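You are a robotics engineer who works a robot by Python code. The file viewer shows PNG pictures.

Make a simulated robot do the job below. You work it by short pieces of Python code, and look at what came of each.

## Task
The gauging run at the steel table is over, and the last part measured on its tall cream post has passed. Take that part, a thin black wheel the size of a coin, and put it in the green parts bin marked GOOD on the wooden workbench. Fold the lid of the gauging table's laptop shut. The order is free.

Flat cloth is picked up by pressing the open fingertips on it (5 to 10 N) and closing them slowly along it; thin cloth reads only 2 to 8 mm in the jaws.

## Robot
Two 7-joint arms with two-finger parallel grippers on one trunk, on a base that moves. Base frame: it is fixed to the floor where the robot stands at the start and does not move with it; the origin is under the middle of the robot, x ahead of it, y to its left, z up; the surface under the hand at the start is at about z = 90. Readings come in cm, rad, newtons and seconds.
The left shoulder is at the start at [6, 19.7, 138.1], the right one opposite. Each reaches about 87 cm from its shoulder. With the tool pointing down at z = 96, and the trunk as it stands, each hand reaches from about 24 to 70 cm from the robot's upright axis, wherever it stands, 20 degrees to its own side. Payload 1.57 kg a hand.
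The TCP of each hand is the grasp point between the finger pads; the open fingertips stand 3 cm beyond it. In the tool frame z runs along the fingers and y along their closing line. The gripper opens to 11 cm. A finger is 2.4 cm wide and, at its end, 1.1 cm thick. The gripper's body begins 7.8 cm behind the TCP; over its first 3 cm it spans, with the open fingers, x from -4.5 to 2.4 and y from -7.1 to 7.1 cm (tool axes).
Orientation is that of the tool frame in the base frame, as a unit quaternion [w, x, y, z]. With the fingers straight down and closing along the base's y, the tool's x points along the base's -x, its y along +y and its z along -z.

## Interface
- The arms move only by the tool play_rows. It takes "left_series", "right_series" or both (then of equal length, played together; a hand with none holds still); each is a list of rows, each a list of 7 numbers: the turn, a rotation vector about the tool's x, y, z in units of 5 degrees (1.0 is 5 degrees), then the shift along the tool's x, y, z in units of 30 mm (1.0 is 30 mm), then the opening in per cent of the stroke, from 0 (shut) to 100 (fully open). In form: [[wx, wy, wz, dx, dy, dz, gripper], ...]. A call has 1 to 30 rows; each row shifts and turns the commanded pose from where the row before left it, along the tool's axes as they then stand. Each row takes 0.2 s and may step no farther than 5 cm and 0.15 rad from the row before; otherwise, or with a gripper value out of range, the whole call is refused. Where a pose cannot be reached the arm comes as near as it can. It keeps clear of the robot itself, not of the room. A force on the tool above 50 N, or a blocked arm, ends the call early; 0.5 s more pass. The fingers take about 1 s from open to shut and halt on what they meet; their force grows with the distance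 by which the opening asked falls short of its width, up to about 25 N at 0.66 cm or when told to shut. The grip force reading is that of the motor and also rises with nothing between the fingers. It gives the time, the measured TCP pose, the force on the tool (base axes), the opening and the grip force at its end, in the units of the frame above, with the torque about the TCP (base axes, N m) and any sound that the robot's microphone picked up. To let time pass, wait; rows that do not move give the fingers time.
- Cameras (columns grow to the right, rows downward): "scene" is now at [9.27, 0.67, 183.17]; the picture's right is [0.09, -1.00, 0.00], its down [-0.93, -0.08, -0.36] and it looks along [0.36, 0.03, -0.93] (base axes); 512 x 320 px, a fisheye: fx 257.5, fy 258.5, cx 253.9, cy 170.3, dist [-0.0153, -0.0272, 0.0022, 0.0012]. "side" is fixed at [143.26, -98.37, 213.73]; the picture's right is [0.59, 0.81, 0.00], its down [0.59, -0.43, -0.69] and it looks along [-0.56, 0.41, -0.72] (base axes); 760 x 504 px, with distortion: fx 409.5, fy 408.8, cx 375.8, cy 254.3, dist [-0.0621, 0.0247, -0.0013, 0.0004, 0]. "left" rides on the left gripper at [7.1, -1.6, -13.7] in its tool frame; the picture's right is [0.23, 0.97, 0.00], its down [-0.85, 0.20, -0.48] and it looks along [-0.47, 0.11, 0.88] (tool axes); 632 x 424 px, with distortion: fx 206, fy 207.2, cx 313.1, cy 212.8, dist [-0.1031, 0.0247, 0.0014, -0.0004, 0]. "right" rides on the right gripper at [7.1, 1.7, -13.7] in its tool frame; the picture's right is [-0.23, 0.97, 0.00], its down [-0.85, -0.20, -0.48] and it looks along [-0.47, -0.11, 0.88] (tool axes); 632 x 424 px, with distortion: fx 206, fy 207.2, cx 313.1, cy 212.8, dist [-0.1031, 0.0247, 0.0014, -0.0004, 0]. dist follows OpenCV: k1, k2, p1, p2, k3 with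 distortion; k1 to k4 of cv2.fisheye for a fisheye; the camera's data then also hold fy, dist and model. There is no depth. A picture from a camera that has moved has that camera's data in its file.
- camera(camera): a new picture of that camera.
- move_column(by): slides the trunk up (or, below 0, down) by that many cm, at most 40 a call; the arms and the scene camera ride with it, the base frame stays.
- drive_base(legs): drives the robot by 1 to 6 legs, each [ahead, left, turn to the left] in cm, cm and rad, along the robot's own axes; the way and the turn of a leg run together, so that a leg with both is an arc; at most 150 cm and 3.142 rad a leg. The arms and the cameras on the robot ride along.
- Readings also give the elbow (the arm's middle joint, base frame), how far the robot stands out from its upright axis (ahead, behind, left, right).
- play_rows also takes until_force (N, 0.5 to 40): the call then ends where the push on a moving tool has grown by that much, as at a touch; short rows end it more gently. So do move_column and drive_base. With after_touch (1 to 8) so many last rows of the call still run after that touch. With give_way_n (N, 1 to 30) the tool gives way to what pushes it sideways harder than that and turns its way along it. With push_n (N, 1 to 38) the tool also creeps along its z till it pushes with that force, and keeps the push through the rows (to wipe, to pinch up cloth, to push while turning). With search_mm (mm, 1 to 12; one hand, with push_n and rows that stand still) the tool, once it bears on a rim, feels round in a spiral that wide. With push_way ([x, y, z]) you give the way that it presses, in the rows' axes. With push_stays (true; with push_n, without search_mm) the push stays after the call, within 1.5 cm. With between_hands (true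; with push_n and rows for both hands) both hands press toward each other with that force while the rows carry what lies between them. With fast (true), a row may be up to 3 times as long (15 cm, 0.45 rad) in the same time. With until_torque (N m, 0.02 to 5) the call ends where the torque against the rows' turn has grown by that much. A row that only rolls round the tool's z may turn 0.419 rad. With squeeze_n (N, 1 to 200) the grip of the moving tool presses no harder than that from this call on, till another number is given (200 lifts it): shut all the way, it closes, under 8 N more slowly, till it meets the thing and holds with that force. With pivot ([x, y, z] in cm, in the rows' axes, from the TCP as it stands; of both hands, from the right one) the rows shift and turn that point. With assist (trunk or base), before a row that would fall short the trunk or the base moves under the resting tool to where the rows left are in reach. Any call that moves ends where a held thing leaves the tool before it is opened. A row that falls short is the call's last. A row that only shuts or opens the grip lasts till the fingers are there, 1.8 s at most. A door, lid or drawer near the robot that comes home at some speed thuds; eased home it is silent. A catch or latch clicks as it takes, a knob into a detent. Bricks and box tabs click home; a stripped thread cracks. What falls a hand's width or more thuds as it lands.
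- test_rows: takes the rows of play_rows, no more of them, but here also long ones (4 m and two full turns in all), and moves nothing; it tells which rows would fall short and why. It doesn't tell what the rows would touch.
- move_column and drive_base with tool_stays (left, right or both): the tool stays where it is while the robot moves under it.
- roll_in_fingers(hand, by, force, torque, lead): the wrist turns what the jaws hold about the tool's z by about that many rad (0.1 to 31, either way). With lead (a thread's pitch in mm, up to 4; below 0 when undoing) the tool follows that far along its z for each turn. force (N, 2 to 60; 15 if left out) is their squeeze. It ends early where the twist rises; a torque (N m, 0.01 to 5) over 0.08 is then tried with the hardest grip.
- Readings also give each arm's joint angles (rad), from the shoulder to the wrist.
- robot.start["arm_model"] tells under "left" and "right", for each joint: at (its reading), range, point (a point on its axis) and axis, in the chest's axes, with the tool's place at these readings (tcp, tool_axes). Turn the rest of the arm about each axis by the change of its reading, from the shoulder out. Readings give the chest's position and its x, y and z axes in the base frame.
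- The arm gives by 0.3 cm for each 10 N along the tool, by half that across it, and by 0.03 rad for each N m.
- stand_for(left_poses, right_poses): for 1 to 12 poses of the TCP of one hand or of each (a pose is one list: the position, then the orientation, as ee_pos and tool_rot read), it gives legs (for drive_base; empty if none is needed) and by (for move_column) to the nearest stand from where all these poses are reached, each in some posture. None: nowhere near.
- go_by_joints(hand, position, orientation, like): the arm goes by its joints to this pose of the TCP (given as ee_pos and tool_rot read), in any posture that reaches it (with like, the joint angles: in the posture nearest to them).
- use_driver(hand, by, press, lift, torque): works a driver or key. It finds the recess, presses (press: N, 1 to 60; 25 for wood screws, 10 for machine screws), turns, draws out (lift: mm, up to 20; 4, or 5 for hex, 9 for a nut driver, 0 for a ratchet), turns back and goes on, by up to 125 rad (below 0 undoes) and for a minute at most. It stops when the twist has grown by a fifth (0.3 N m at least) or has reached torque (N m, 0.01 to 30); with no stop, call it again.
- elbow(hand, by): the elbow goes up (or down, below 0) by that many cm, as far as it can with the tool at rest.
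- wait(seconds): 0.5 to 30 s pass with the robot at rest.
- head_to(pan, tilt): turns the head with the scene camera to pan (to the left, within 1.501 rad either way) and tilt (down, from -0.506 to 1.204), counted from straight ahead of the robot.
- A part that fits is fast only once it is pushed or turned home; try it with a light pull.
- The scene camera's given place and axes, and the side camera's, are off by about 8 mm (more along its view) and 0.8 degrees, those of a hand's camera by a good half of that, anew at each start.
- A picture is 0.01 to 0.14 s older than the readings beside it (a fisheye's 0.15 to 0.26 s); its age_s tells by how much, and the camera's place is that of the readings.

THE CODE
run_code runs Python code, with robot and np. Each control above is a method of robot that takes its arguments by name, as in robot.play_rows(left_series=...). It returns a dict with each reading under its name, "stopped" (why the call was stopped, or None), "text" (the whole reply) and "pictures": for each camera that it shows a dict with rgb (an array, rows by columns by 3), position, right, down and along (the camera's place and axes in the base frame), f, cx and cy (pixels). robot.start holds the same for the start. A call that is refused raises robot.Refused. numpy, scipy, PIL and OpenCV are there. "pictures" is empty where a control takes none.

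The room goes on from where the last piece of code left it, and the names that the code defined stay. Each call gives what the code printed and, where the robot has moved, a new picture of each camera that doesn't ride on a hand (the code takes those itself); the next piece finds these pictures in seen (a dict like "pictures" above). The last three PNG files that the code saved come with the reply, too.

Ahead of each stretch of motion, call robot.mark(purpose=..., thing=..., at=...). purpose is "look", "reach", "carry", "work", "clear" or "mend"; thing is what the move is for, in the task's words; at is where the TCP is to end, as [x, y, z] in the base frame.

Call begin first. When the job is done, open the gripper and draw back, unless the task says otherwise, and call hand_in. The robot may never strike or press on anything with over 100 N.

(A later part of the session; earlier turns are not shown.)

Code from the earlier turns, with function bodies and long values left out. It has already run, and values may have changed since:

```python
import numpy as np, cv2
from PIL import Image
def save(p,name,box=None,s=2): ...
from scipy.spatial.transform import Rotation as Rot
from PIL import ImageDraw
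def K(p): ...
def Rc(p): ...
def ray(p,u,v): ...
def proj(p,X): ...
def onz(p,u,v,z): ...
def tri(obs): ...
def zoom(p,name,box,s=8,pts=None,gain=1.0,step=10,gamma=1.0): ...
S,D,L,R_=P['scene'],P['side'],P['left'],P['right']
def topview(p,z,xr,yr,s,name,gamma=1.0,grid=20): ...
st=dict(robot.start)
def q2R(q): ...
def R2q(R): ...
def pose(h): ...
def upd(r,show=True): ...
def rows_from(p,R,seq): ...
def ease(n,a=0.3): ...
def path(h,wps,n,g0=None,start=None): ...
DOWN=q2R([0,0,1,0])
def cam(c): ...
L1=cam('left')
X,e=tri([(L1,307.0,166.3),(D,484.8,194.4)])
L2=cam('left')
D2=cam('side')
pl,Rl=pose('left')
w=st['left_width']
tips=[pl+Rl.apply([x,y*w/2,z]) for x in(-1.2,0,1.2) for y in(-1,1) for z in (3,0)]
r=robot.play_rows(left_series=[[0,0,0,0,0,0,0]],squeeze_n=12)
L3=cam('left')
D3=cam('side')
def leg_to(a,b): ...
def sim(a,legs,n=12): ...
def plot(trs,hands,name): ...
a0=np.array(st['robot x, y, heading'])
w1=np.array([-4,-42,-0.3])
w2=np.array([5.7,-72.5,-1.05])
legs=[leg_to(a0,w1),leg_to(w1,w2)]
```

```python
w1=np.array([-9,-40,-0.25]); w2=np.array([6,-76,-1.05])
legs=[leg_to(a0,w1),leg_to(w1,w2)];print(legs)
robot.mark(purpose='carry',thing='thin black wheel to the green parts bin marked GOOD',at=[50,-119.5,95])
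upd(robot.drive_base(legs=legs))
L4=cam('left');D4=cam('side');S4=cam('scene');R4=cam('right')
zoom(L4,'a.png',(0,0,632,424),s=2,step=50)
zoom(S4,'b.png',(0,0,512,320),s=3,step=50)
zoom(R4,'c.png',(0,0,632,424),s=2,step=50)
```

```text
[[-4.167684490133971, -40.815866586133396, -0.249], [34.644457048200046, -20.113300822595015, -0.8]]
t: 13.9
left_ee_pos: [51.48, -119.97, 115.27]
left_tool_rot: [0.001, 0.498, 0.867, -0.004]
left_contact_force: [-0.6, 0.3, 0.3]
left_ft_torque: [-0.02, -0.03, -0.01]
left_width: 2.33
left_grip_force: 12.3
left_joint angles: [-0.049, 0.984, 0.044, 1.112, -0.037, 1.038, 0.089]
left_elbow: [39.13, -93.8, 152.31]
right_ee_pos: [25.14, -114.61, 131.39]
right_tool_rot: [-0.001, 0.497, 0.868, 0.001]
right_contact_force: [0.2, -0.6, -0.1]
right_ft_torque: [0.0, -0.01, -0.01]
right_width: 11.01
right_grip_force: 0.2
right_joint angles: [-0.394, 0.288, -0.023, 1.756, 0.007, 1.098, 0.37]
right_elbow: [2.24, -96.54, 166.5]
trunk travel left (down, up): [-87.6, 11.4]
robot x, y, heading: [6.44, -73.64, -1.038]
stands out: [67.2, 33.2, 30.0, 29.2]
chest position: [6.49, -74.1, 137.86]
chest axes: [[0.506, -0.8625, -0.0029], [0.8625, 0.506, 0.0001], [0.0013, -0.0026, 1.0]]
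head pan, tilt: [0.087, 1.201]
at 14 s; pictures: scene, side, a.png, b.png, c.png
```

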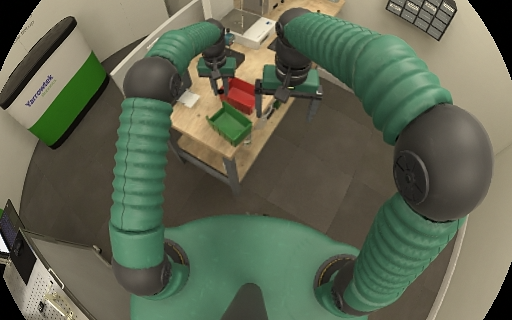

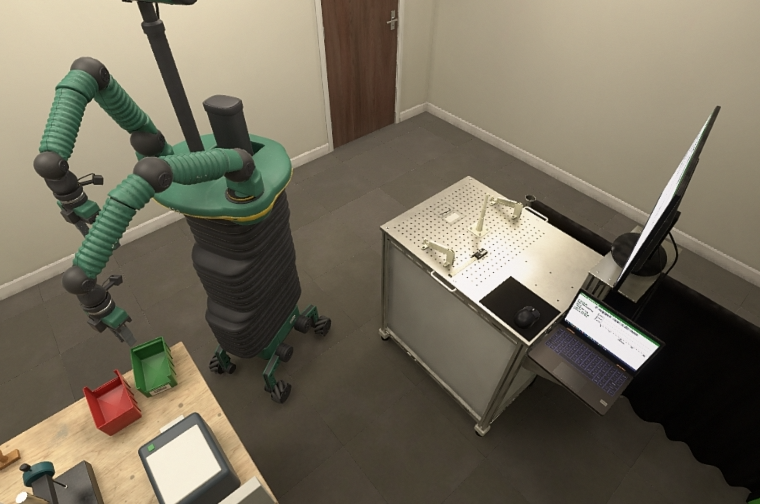

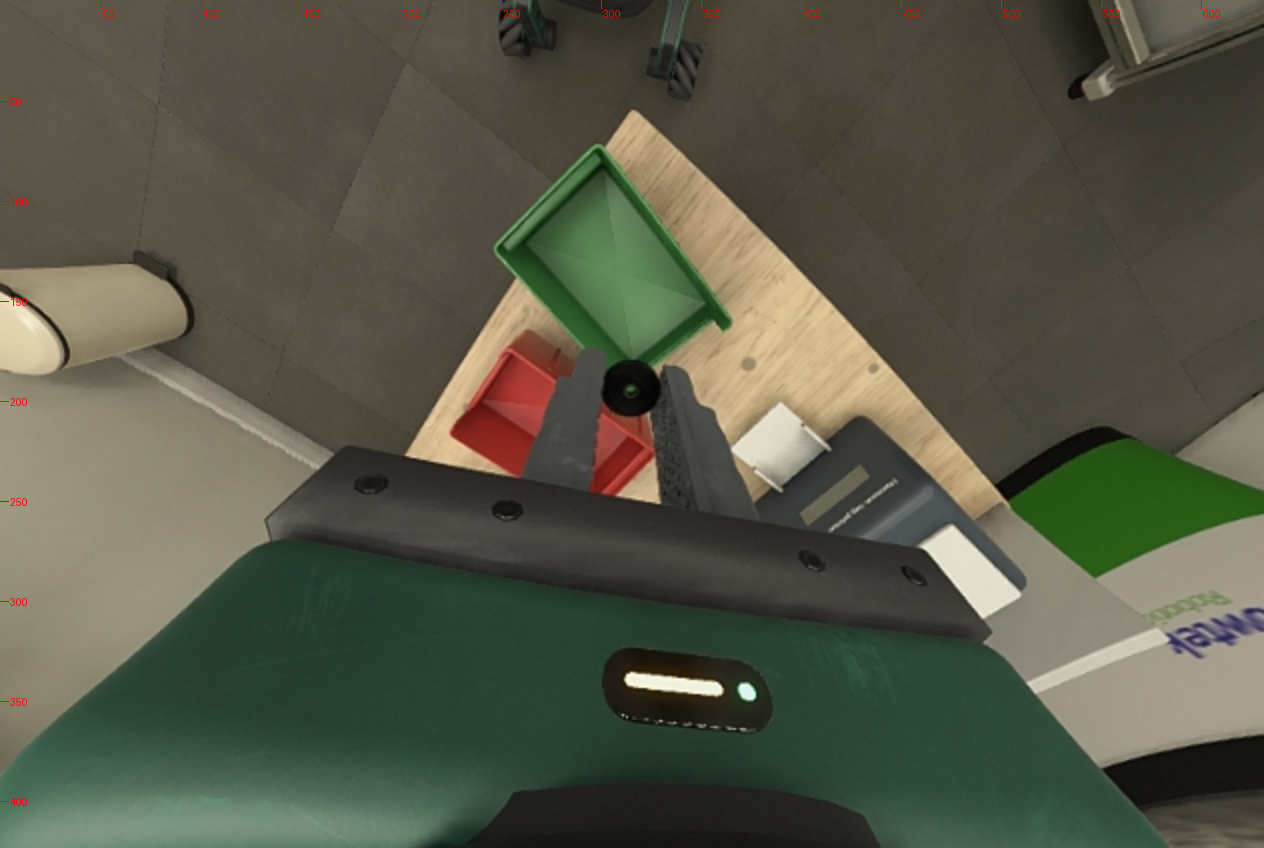

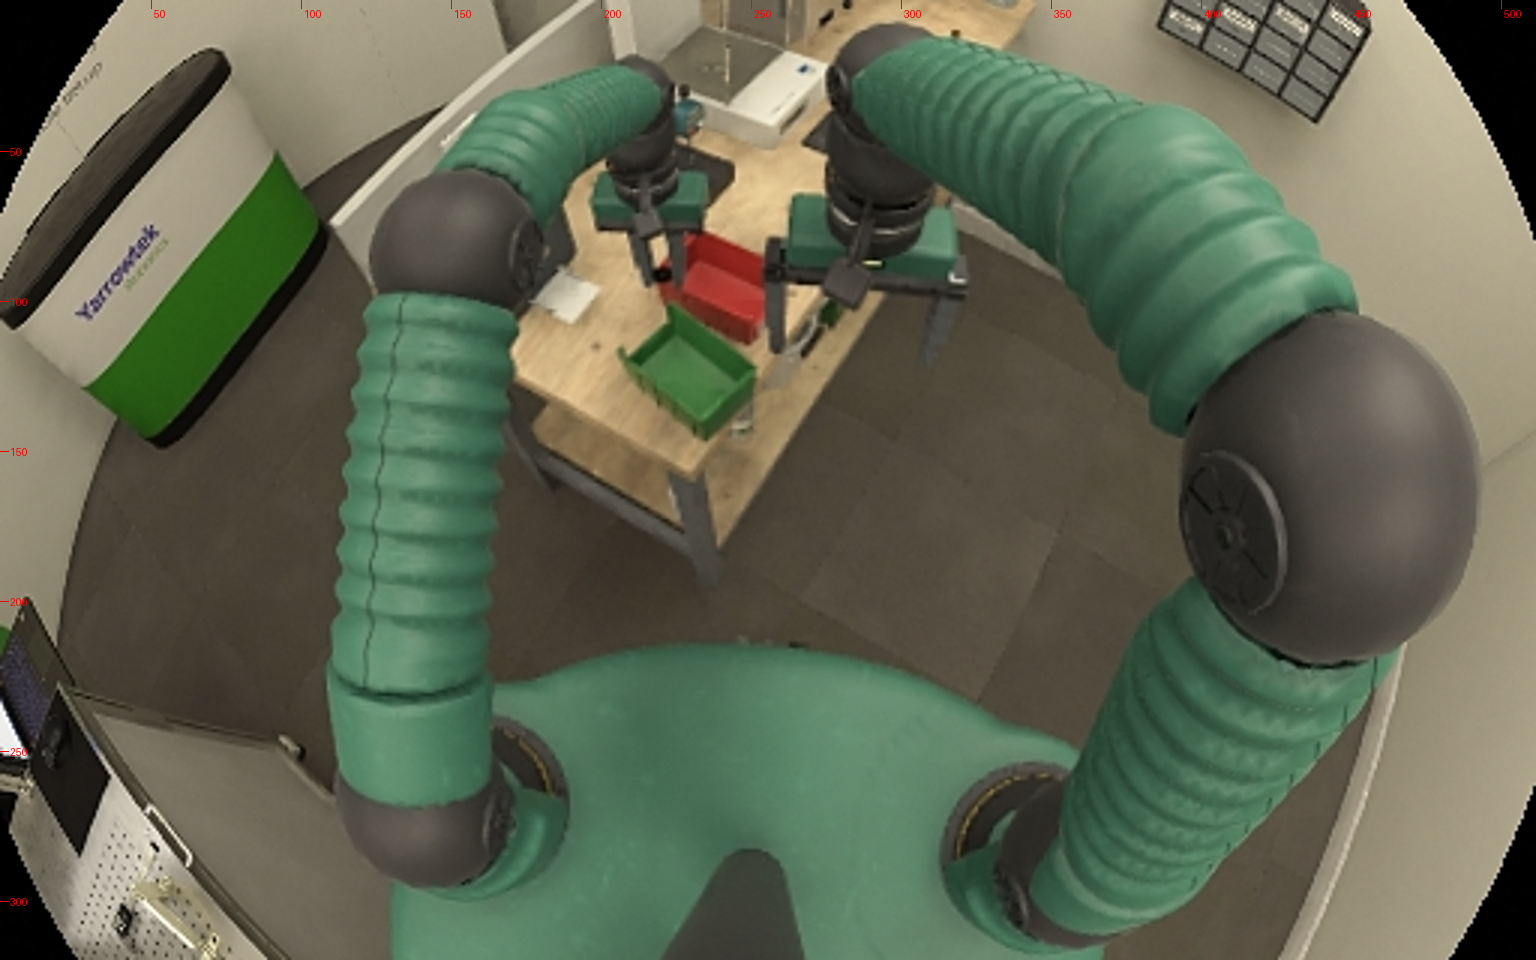

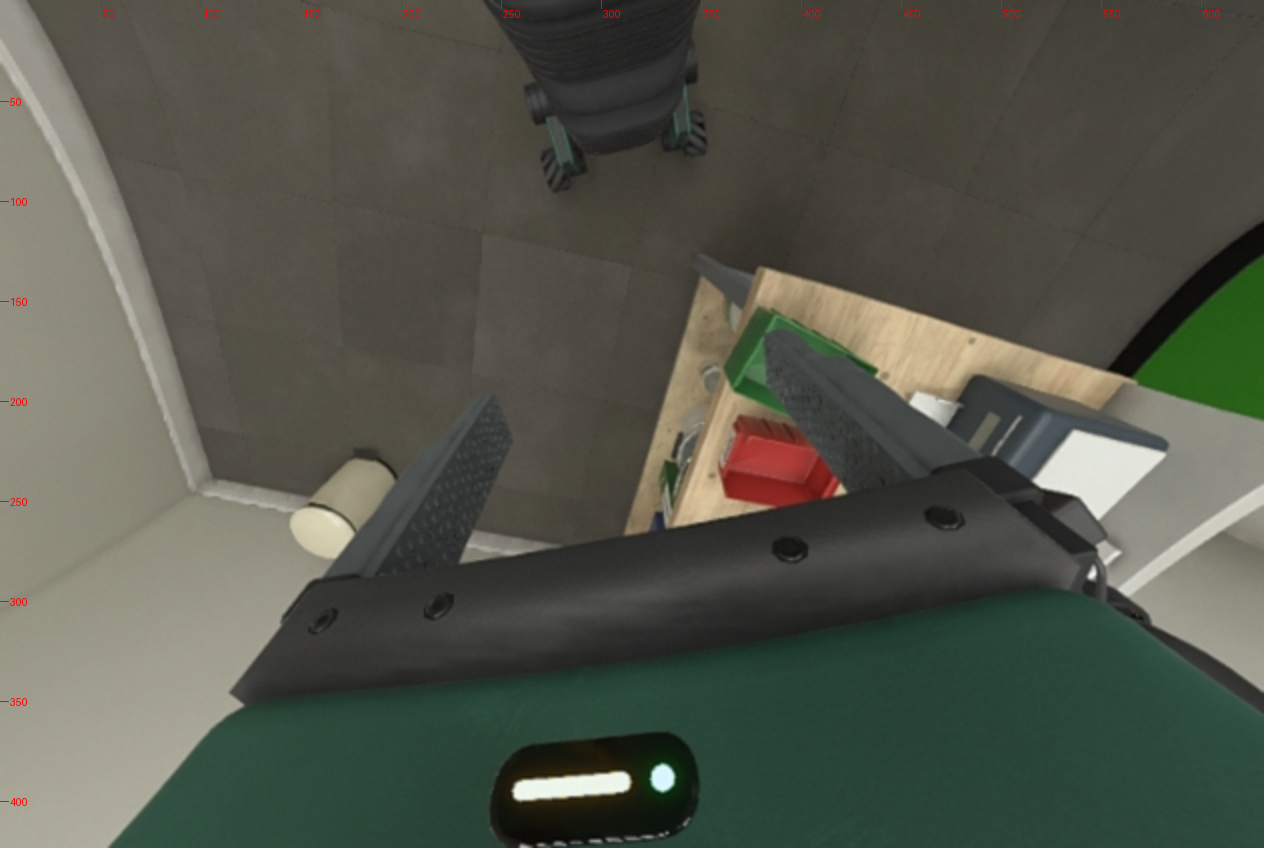

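```python
dl=np.array([-1.0,2.3])
def T(u,v,a,b): return tri([(L4,u+dl[0],v+dl[1]),(D4,a-1,b+0.5)])
print('bench corner',T(316.3,54.6,181,341))
print('knot',T(374,182,180.3,405),T(436.5,184,219,414))
print('rim',T(299,71.5,161.5,336),T(246.8,124.5,129.5,349),T(365.5,162,170,374.5))
print('floor corner',T(263.5,123,140.5,359.5))
for z in (90,91): print(onz(L4,308+dl[0],137+dl[1],z))
ims=[cam('side')['rgb'].astype(float) for i in range(8)]
Dm=dict(D4);Dm['rgb']=np.mean(ims,0).astype(np.uint8)
M=cv2.getPerspectiveTransform(np.float32([(148.5,391.5),(167.5,383),(170.5,387),(151.5,395.5)]),np.float32([(100,100),(600,100),(600,300),(100,300)]))
Image.fromarray(cv2.warpPerspective(Dm['rgb'],M,(700,400),flags=cv2.INTER_LANCZOS4)).save('a.png')
pl,Rl=pose('left'); w=st['left_width']
tips=[pl+Rl.apply([x,y*w/2,z]) for x in(-1.2,1.2) for y in(-1,1) for z in (3,)]
zoom(Dm,'b.png',(100,300,200,410),s=10,pts=proj(D4,tips))
```

```text
bench corner (array([  42.04, -109.64,   90.1 ]), [0.09, 0.09])
knot (array([  65.19, -117.29,   90.38]), [0.18, 0.18]) (array([  74.94, -108.36,   90.4 ]), [0.19, 0.19])
rim (array([  42.64, -113.65,   97.85]), [0.16, 0.16]) (array([  41.44, -123.82,   97.66]), [0.21, 0.21]) (array([  58.17, -115.64,   97.6 ]), [0.17, 0.17])
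floor corner (array([  42.5 , -123.23,   91.65]), [0.05, 0.05])
[  49.81 -119.93   90.  ]
[  49.73 -119.8    91.  ]
at 14 s; pictures: a.png, b.png
```

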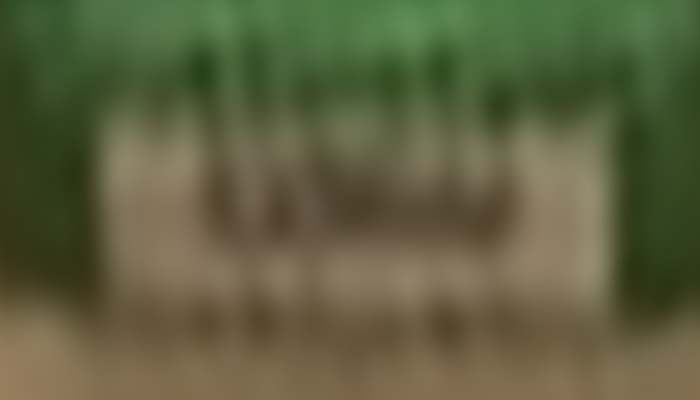

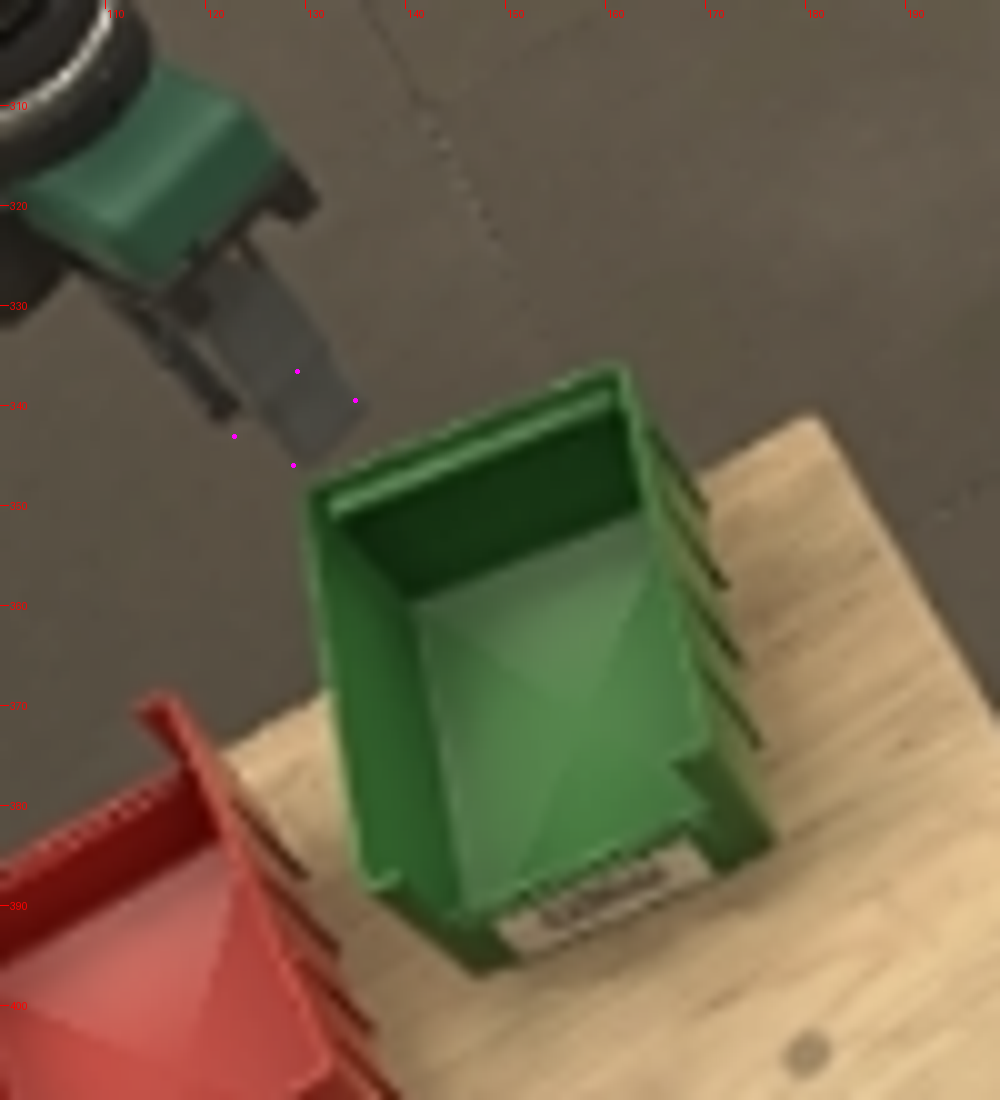

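```python
pl,Rl=pose('left')
rows=path('left',[([49.9,-119.8,103],Rl,0),([49.8,-119.8,95.8],Rl,0)],10,g0=0)
t=robot.test_rows(left_series=rows+[[0,0,0,0,0,0.7,0]])['text'];print(t)
if 'every row' in t:
    robot.mark(purpose='carry',thing='thin black wheel into the green parts bin marked GOOD',at=[49.8,-119.8,93.8])
    r=upd(robot.play_rows(left_series=rows),False);print(r['stopped'],r['left_ee_pos'],r['left_contact_force'])
    if not r['stopped']:
        upd(robot.play_rows(left_series=[[0,0,0,0,0,0.4/3,0]]*5,until_force=3))
    L5=cam('left');zoom(L5,'a.png',(0,0,632,424),s=2,step=50)
```

```text
every row is in reach
None [49.79, -119.77, 95.46] [0.5, 0.0, -0.3]
t: 17.7
left_ee_pos: [49.85, -119.68, 93.73]
left_tool_rot: [0.001, 0.498, 0.867, -0.004]
left_contact_force: [-0.3, -0.3, -0.8]
left_ft_torque: [0.01, -0.03, 0.0]
left_width: 2.33
left_grip_force: 11.7
left_joint angles: [-0.08, 1.464, 0.033, 0.897, -0.04, 0.773, 0.112]
left_elbow: [40.17, -97.28, 137.69]
right_ee_pos: [25.18, -114.56, 131.38]
right_tool_rot: [-0.001, 0.497, 0.868, 0.001]
right_contact_force: [-0.2, -0.3, 0.0]
right_ft_torque: [-0.01, -0.02, 0.0]
right_width: 11.01
right_grip_force: 0.1
right_joint angles: [-0.396, 0.288, -0.021, 1.756, 0.007, 1.098, 0.372]
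right_elbow: [2.21, -95.78, 166.72]
left joints allow a turn about the tool's z of: [3.491, -3.316]
trunk travel left (down, up): [-87.6, 11.4]
robot x, y, heading: [6.46, -73.63, -1.038]
stands out: [66.3, 33.2, 30.0, 29.2]
chest position: [6.6, -74.04, 137.99]
chest axes: [[0.5061, -0.8625, -0.0027], [0.8625, 0.5061, -0.0003], [0.0017, -0.0022, 1.0]]
head pan, tilt: [0.087, 1.201]
at 18 s; pictures: scene, side, a.png
```

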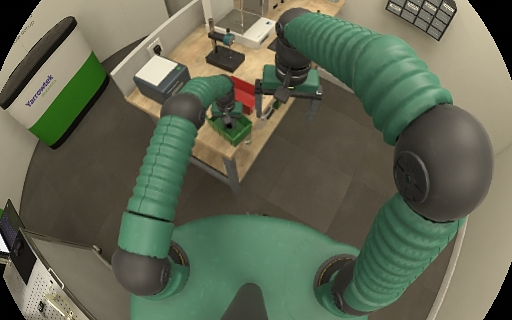

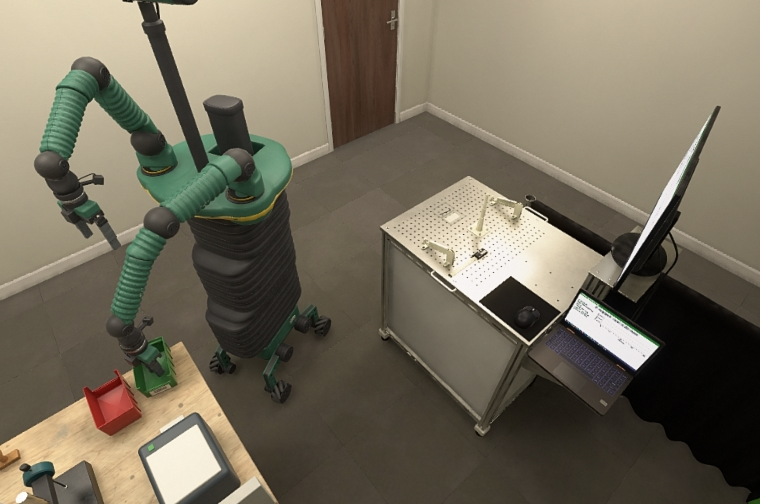

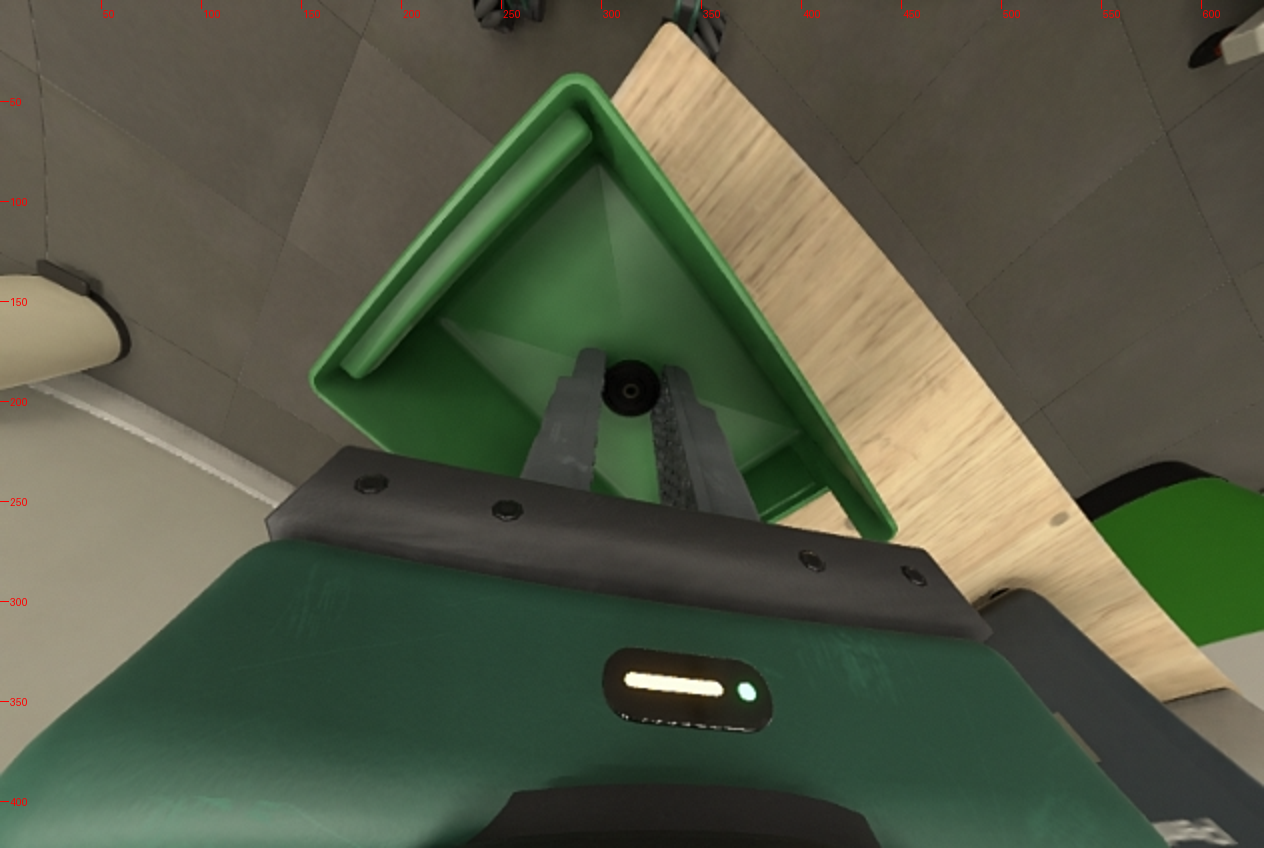

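```python
D5=seen['side'];S5=seen['scene']
zoom(S5,'a.png',(0,185,70,300),s=10,gamma=0.5)
zoom(S,'b.png',(130,0,290,60),s=9,gamma=0.7)
zoom(D5,'c.png',(515,270,675,425),s=8,gamma=0.5)
```

```text
at 18 s; pictures: a.png, b.png, c.png
```

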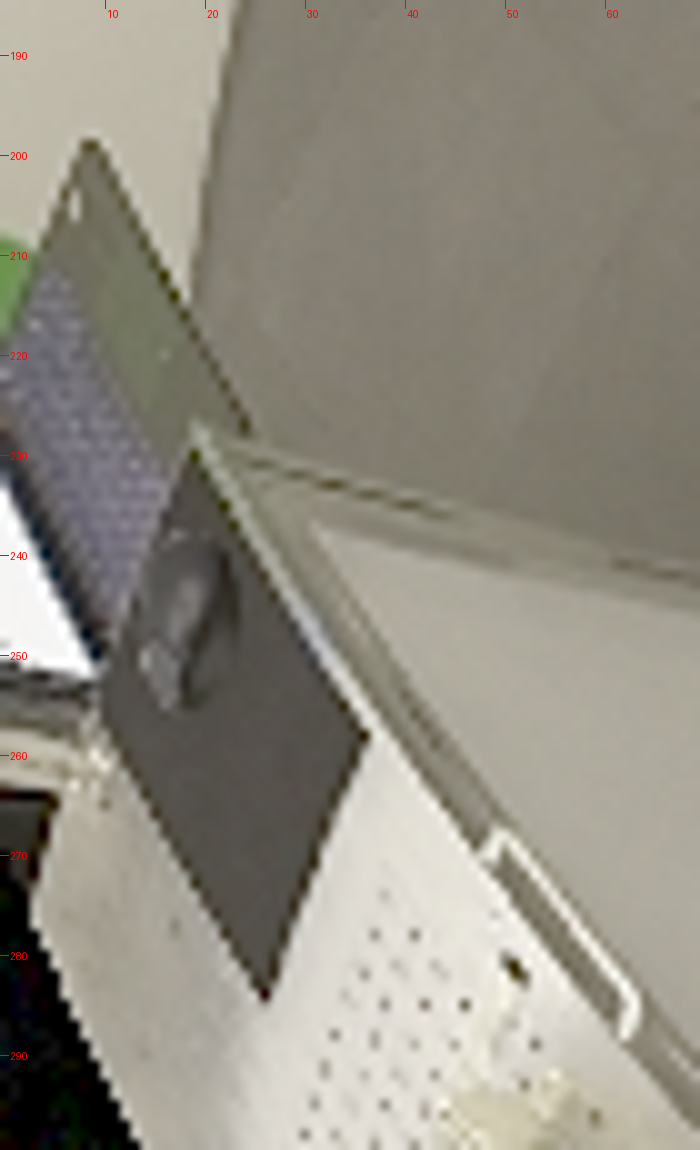

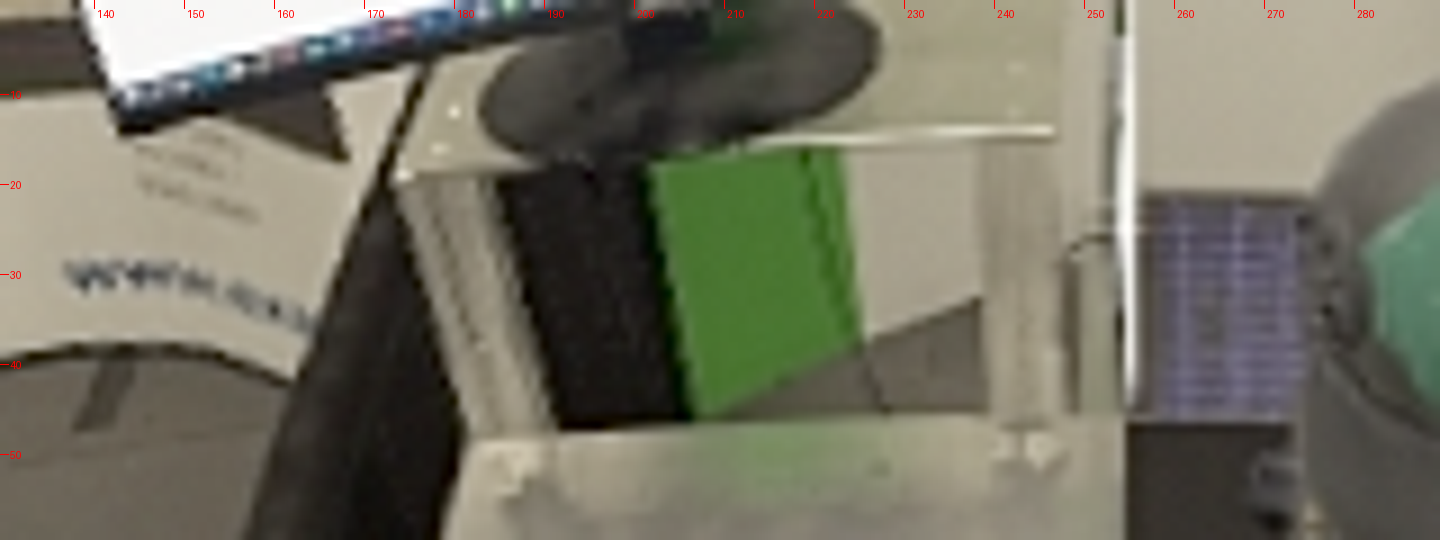

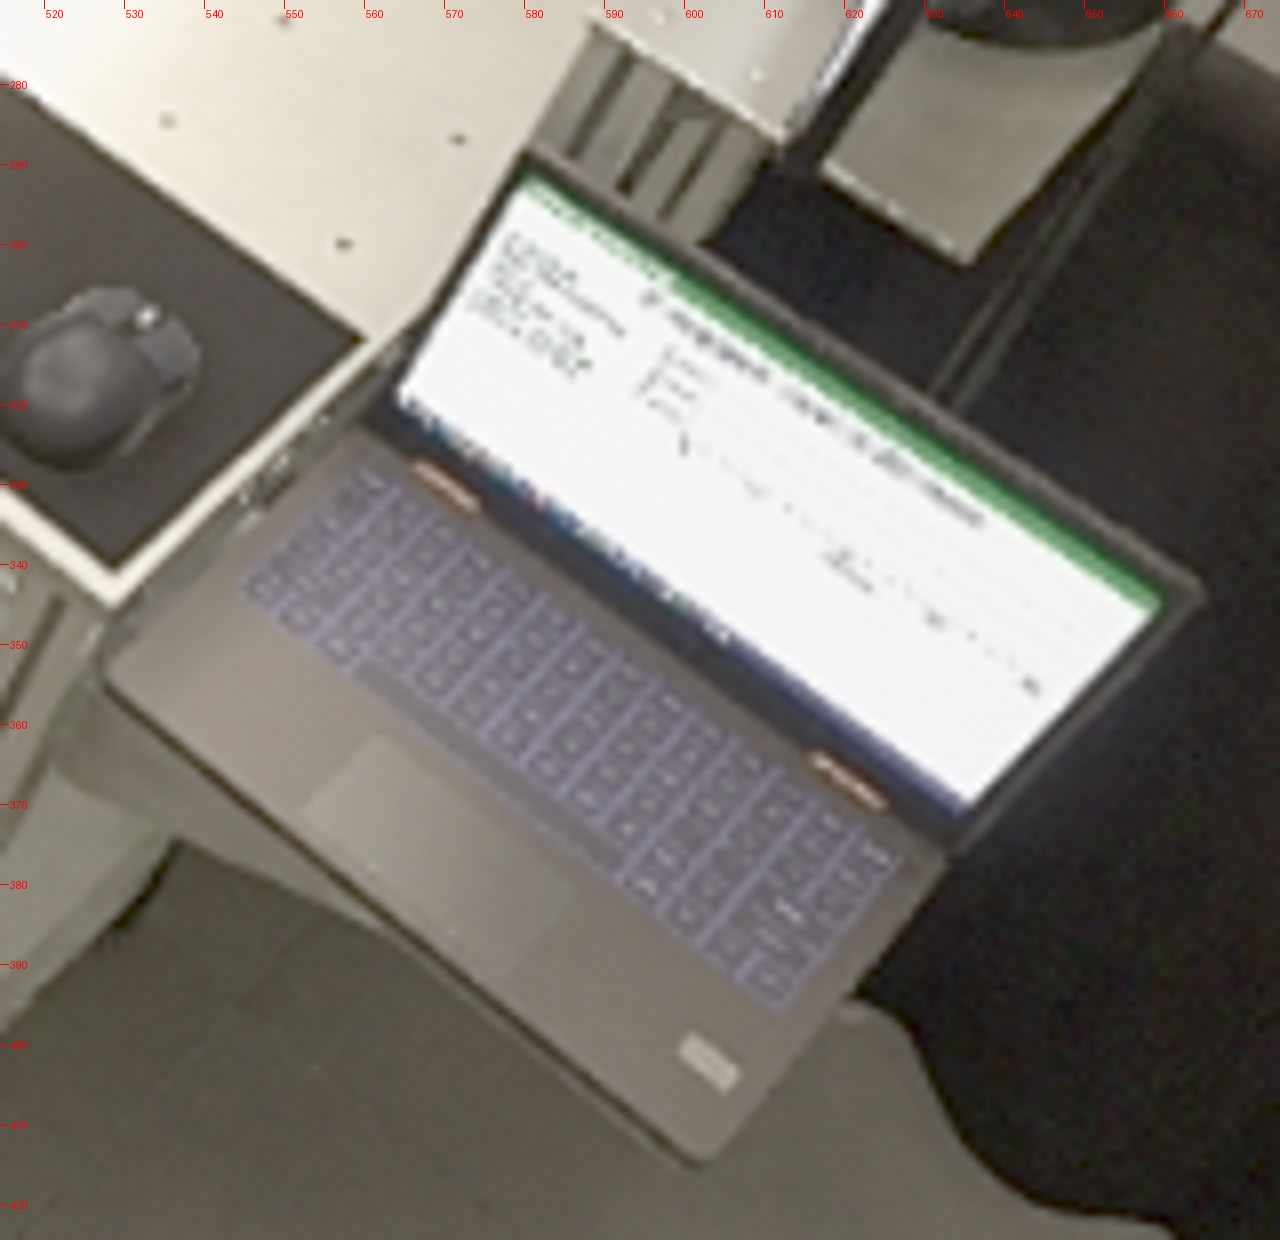

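```python
def corr(p,u,v,du,dv):
    # turn the camera so that what is seen at (u,v) lies on the nominal ray of (u+du,v+dv)
    R=Rc(p); a=R.T@ray(p,u,v)[1]; b=R.T@ray(p,u+du,v+dv)[1]
    return Rot.from_rotvec(np.cross(a,b)).as_matrix()
CD=corr(D,487,193.5,-2.2,0.9); CS=corr(S,220.6,97,3.7,4.0); CL=corr(L1,310,180,-1,2.3)
def fix(p,C):
    q=dict(p);R=Rc(p)@C;q['right'],q['down'],q['along']=R.T;return q
Df,Sf,S5f=fix(D,CD),fix(S,CS),fix(S5,CS)
print('table far right',tri([(Df,528.7,345.3),(S5f,18.8,226.3)]),onz(Df,528.7,345.3,90))
print('pad',tri([(Df,510,275.5),(S5f,26,284.5)]))
print('base FR',tri([(Df,603,415.5),(S5f,8.3,197.8)]))
print('sticker',tri([(Df,603,402.3),(S5f,7,204.7)]))
print('base FL',tri([(Df,526.5,353.5),(S5f,24,229.5)]))
print('screen BL',tri([(Df,563.3,320),(S5f,9.5,252),(Sf,255,45)]))
print('hinge R',tri([(Df,633,376.5),(Sf,256,20.8)]))
print('shelf corner',tri([(Df,587.5,271.5),(Sf,246.5,14)]))
print('monitor BL',tri([(Df,660,196),(Sf,142.5,14.5)]))
ex=np.array([np.cos(.079),np.sin(.079),0]);ey=np.array([-np.sin(.079),np.cos(.079),0]);ez=np.array([0,0,1.])
for z in (85,86,87,88):
    c=[onz(Df,u,v,z) for u,v in [(526.5,353.5),(603,415.5),(633,376.5),(558.5,322)]]
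    wd=np.linalg.norm(c[1]-c[0]);print(z,c,wd,np.linalg.norm(c[2]-c[1]))
    for zz in np.arange(100,112,.1):
        a,b=onz(Df,580,287.7,zz),onz(Df,665.7,343,zz)
        if np.linalg.norm(a-b)<wd: print('   top',a,b,np.linalg.norm(b-c[2]),np.linalg.norm(a-c[3]));break
print('shelf back corner',onz(Df,635.5,303,108))
for z in (112,116,120,124): print('mon BR',onz(Df,613,290,z),'TR',onz(Df,718,106,z+32),onz(Df,677,195,z+32))
```

```text
table far right (array([114.38, -12.38,  89.35]), [0.01, 0.01]) [114.53 -12.82  90.  ]
pad (array([89.07,  6.21, 90.1 ]), [0.04, 0.04])
base FR (array([144.89,  -9.84,  83.59]), [0.39, 0.39])
sticker (array([142.28,  -6.17,  83.9 ]), [0.4, 0.4])
base FL (array([114.76, -11.35,  83.63]), [0.29, 0.29])
screen BL (array([114.67,   7.41,  88.12]), [0.09, 0.41, 0.39])
hinge R (array([142.97,   9.23,  85.15]), [0.55, 0.55])
shelf corner (array([112.63,  11.42, 110.87]), [0.14, 0.14])
monitor BL (array([108.29,  61.45, 116.92]), [0.12, 0.12])
85 [array([115.1 , -12.62,  85.  ]), array([144.87, -10.34,  85.  ]), array([143.19,  10.02,  85.  ]), array([113.5 ,   7.71,  85.  ])] 29.852526974105043 20.425918973767562
   top [113.48   9.82 104.1 ] [143.18  12.75 104.1 ] 19.294052192926017 19.215692502196507
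86 [array([115.32, -13.28,  86.  ]), array([144.86, -11.02,  86.  ]), array([143.19,   9.18,  86.  ]), array([113.73,   6.89,  86.  ])] 29.620626663578346 20.267246411243132
   top [113.73   8.93 105.  ] [143.18  11.83 105.  ] 19.18520202020087 19.10933789558133
87 [array([115.54, -13.95,  87.  ]), array([144.85, -11.71,  87.  ]), array([143.19,   8.33,  87.  ]), array([113.96,   6.06,  87.  ])] 29.38872635305162 20.108573848718727
   top [113.94   8.14 105.8 ] [143.18  11.02 105.8 ] 18.991537140564503 18.914267729496423
88 [array([115.76, -14.62,  88.  ]), array([144.83, -12.39,  88.  ]), array([143.19,   7.49,  88.  ]), array([114.19,   5.24,  88.  ])] 29.15682604252489 19.94990128619431
   top [114.19   7.25 106.7 ] [143.18  10.11 106.7 ] 18.882677321927574 18.807903788994082
shelf back corner [129.36  15.3  108.  ]
mon BR [122.62   9.9  112.  ] TR [103.11  87.96 144.  ] [120.7   21.35 144.  ]
mon BR [123.43   5.64 116.  ] TR [105.41  77.27 148.  ] [121.99  14.48 148.  ]
mon BR [124.24   1.38 120.  ] TR [107.71  66.58 152.  ] [123.29   7.61 152.  ]
mon BR [125.05  -2.87 124.  ] TR [110.02  55.89 156.  ] [124.58   0.75 156.  ]
at 18 s; pictures: none, as the robot has not moved
```

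```python
print('counter',[onz(S5f,u,v,0) for u,v in [(50,148),(60,147),(85,115),(108,80)]])
a=np.array(st['robot x, y, heading'])
def rob2w(a,x,y,z): 
    c,s=np.cos(a[2]),np.sin(a[2]); return np.array([a[0]+c*x-s*y,a[1]+s*x+c*y,z])
def yawR(y): return Rot.from_rotvec([0,0,y])*DOWN
pl,Rl=pose('left')
tgt=rob2w(a,40,25,117); print(tgt)
rows=[[0,0,0,0,0,0,35]]+[[0,0,0,0,0,0,35]]+path('left',[(pl+[0,0,10.5],Rl,35),(tgt,yawR(a[2]+0.55),35)],15,g0=35)
t=robot.test_rows(left_series=rows)['text'];print(t)
if 'every row' in t:
    robot.mark(purpose='clear',thing='thin black wheel in the green parts bin marked GOOD',at=[float(x) for x in tgt])
    upd(robot.play_rows(left_series=rows))
    L6=cam('left');zoom(L6,'a.png',(0,0,632,424),s=2,step=50)
    zoom(cam('side'),'b.png',(70,300,200,440),s=6)
```

```text
counter [array([234.96, -36.07,   0.  ]), array([221.5 , -45.96,   0.  ]), array([221.75, -88.02,   0.  ]), array([ 233.57, -131.88,    0.  ])]
[ 48.31 -95.39 117.  ]
every row is in reach
t: 22.0
left_ee_pos: [48.25, -95.19, 117.04]
left_tool_rot: [0.001, 0.243, 0.97, 0.001]
left_contact_force: [0.7, -0.2, 0.8]
left_ft_torque: [0.0, -0.02, 0.01]
left_width: 3.83
left_grip_force: 0.0
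left_joint angles: [0.051, 0.365, -0.12, 2.213, 0.072, 0.565, 0.325]
left_elbow: [34.66, -80.58, 165.96]
right_ee_pos: [25.23, -114.55, 131.37]
right_tool_rot: [-0.002, 0.496, 0.868, 0.0]
right_contact_force: [-0.1, 0.8, -0.3]
right_ft_torque: [0.01, 0.0, 0.01]
right_width: 11.01
right_grip_force: 0.0
right_joint angles: [-0.394, 0.291, -0.023, 1.752, 0.007, 1.1, 0.37]
right_elbow: [2.05, -96.19, 166.9]
left joints allow a turn about the tool's z of: [4.363, -3.142]
trunk travel left (down, up): [-87.6, 11.4]
robot x, y, heading: [6.46, -73.63, -1.038]
stands out: [49.8, 33.2, 31.3, 29.2]
chest position: [6.44, -73.98, 137.9]
chest axes: [[0.5061, -0.8624, -0.0021], [0.8624, 0.5062, -0.0007], [0.0017, -0.0014, 1.0]]
head pan, tilt: [0.087, 1.201]
at 22 s; pictures: scene, side, a.png, b.png
```

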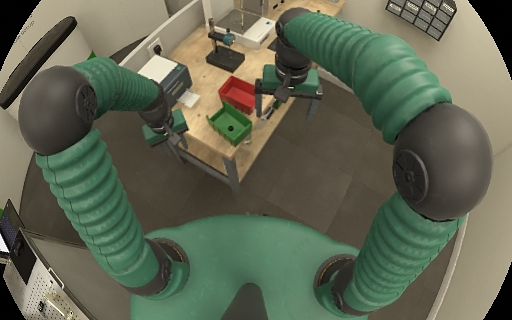

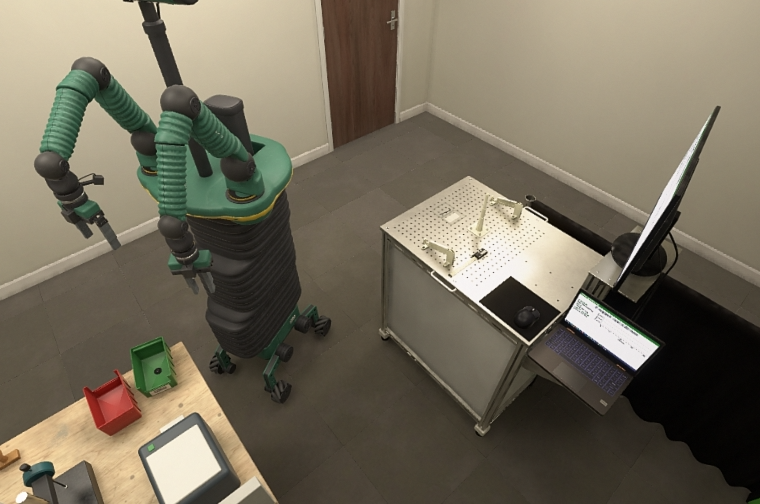

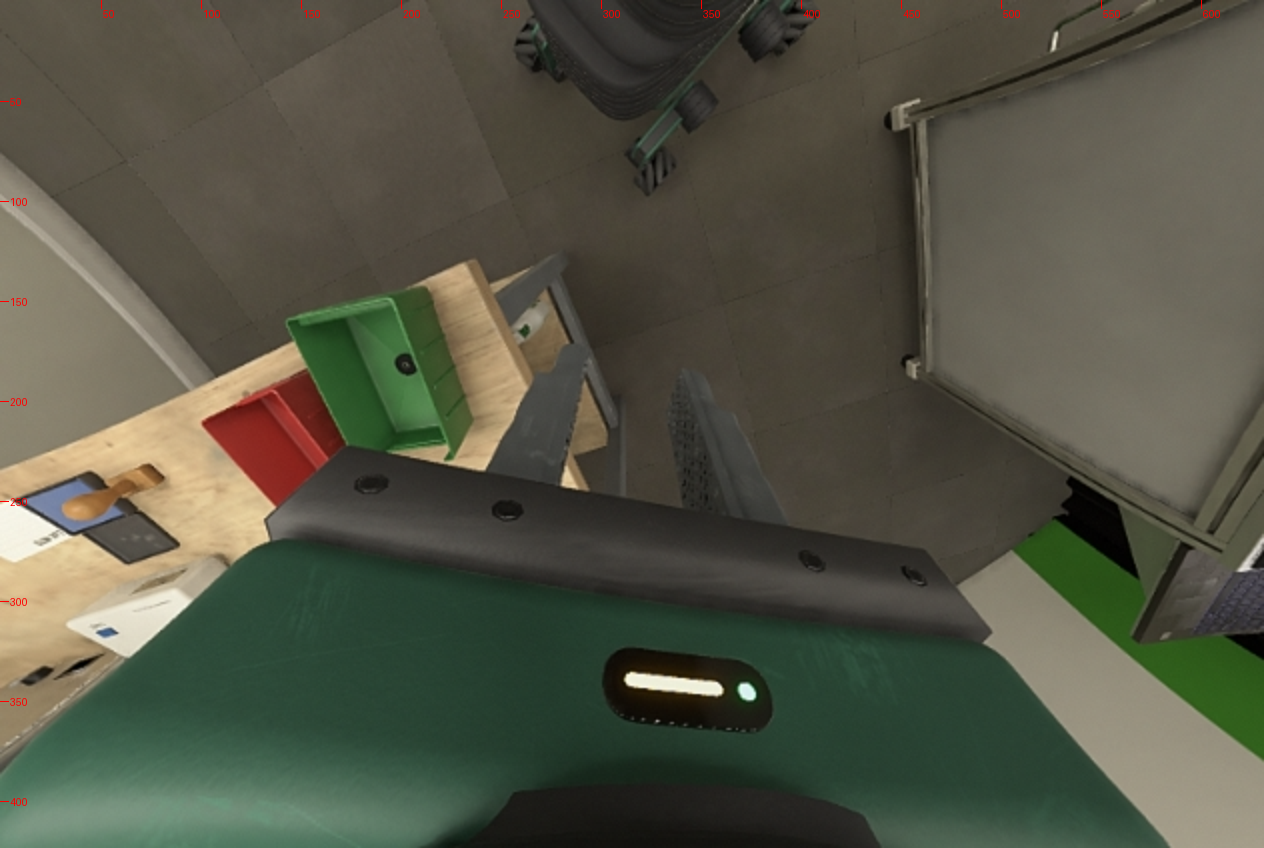

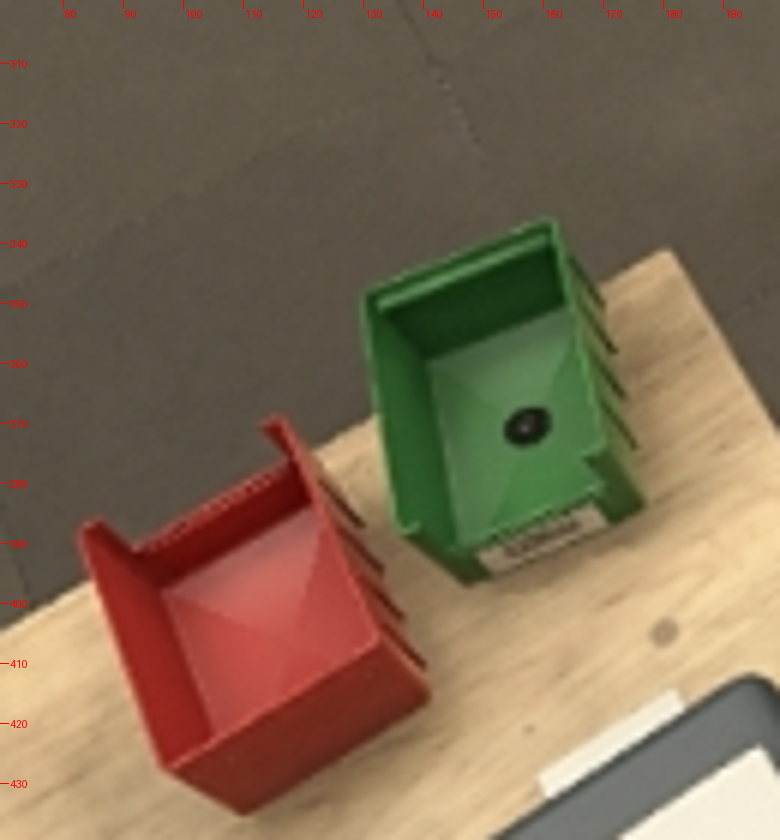

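```python
a0=np.array(st['robot x, y, heading'])
W=[a0,np.array([30,-65,0.08]),np.array([118,-57,0.12]),np.array([149,-54,1.1])]
legs=[leg_to(W[i],W[i+1]) for i in range(3)];print(legs)
plot(sim(a0,legs),[(40,25),(44.6,-4.3)],'b.png')
L6f=fix(L6,CL)
zoom(L6,'a.png',(530,230,632,340),s=10,gamma=0.6)
```

```text
[[17.82727141345536, 19.508387645966728, 1.118], [88.36492475480577, -0.8253623657539699, 0.039999999999999994], [28.244448279450104, -15.929795451386102, 0.9800000000000001]]
at 22 s; pictures: b.png, a.png
```

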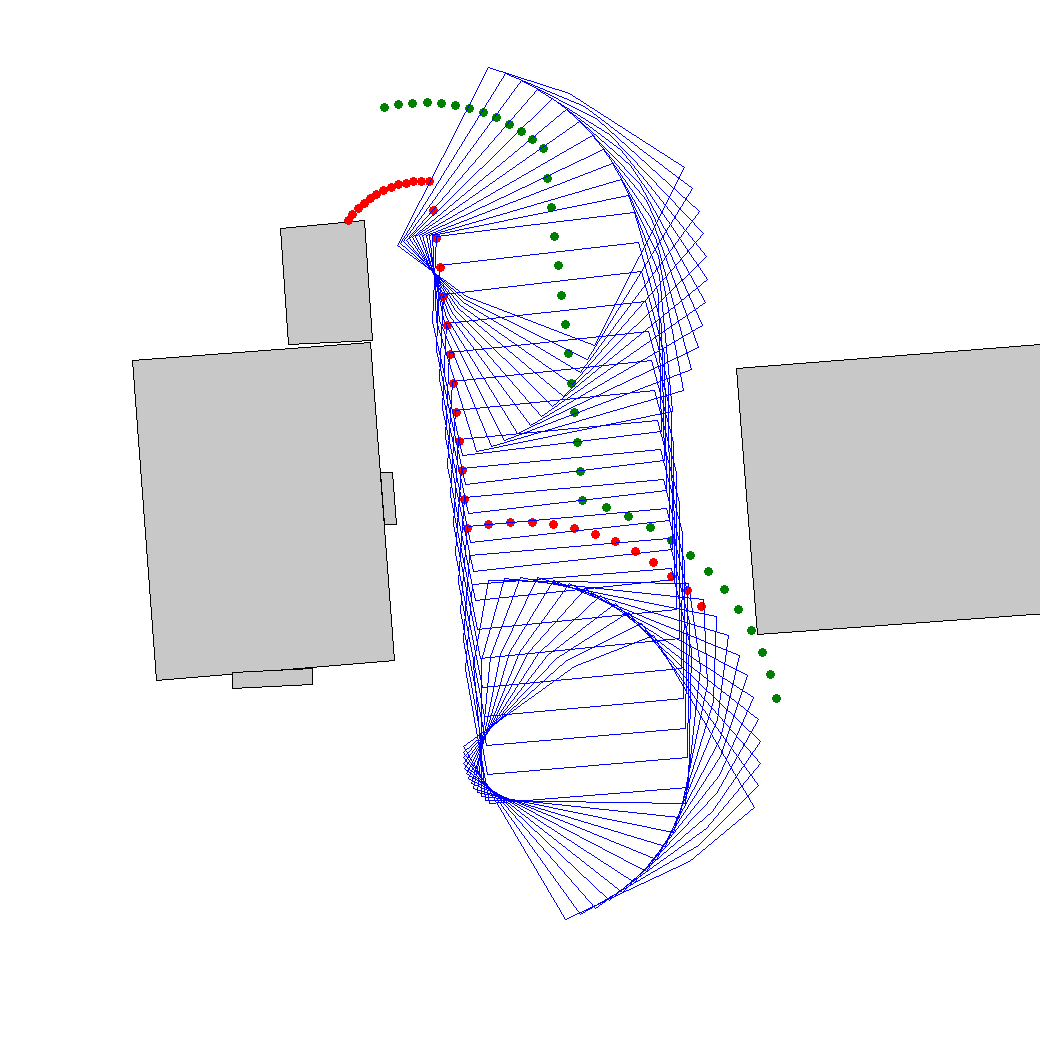

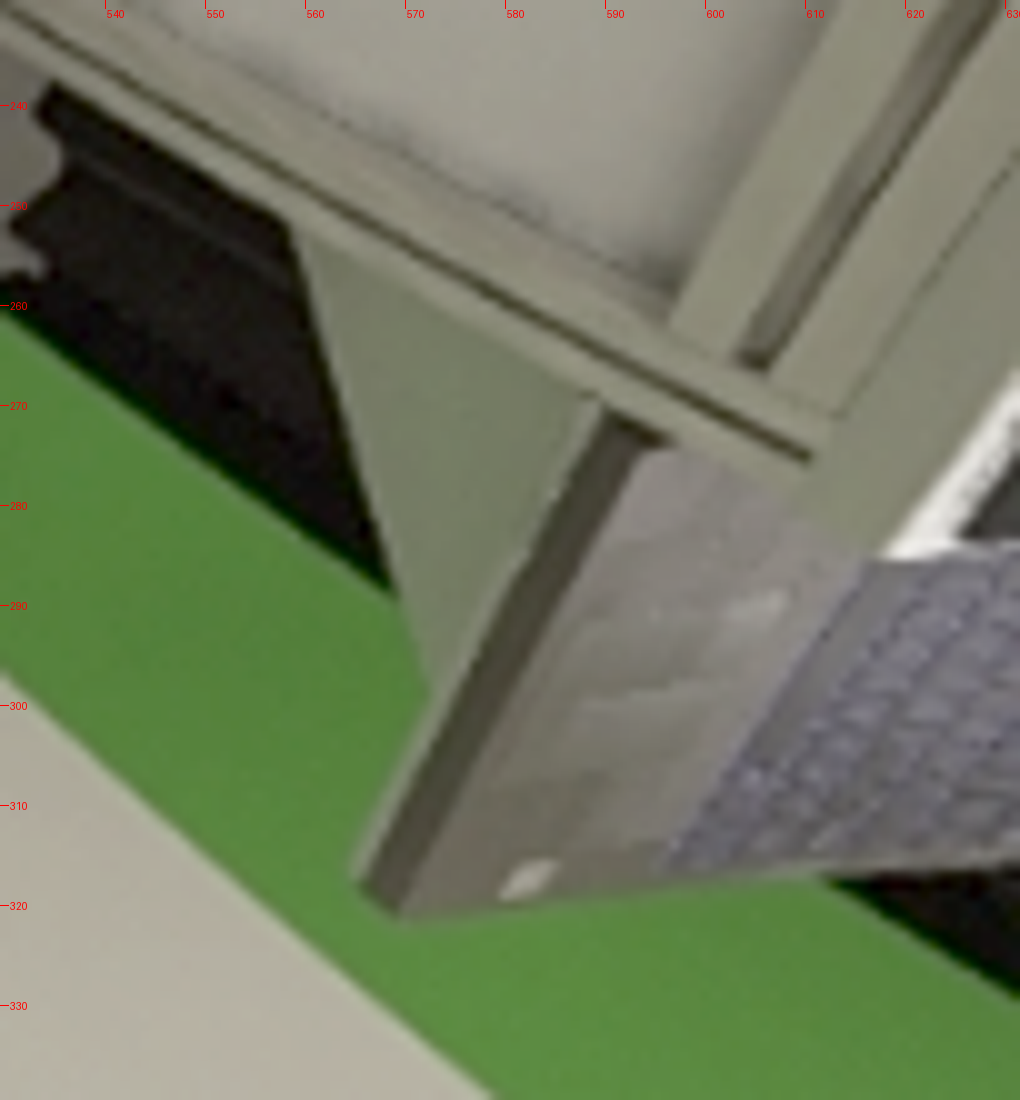

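```python
robot.mark(purpose='reach',thing="lid of the gauging table's laptop",at=[138,16,104])
upd(robot.drive_base(legs=legs))
L7=cam('left');R7=cam('right');S7=cam('scene')
zoom(L7,'a.png',(0,0,632,424),s=2,step=50,gamma=0.7)
zoom(S7,'b.png',(0,0,512,320),s=3,step=50,gamma=0.7)
zoom(R7,'c.png',(0,0,632,424),s=2,step=50,gamma=0.7)
```

```text
t: 31.8
left_ee_pos: [143.8, -7.68, 117.11]
left_tool_rot: [0.001, 0.737, -0.676, 0.0]
left_contact_force: [0.4, -0.1, 0.3]
left_ft_torque: [-0.02, 0.03, -0.01]
left_width: 3.83
left_grip_force: 0.1
left_joint angles: [0.056, 0.363, -0.12, 2.213, 0.077, 0.569, 0.323]
left_elbow: [138.7, -27.33, 165.46]
right_ee_pos: [172.59, -16.58, 131.3]
right_tool_rot: [-0.001, -0.524, 0.852, -0.001]
right_contact_force: [0.1, 0.6, -0.1]
right_ft_torque: [-0.07, -0.02, -0.02]
right_width: 11.01
right_grip_force: 0.0
right_joint angles: [-0.396, 0.288, -0.023, 1.754, 0.005, 1.1, 0.372]
right_elbow: [169.27, -46.0, 166.81]
trunk travel left (down, up): [-87.6, 11.4]
robot x, y, heading: [148.05, -55.11, 1.105]
stands out: [50.0, 31.2, 31.2, 30.8]
chest position: [148.54, -54.16, 138.01]
chest axes: [[0.4525, 0.8918, -0.0041], [-0.8918, 0.4525, 0.0007], [0.0025, 0.0033, 1.0]]
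head pan, tilt: [0.087, 1.201]
at 32 s; pictures: scene, side, a.png, b.png, c.png
```

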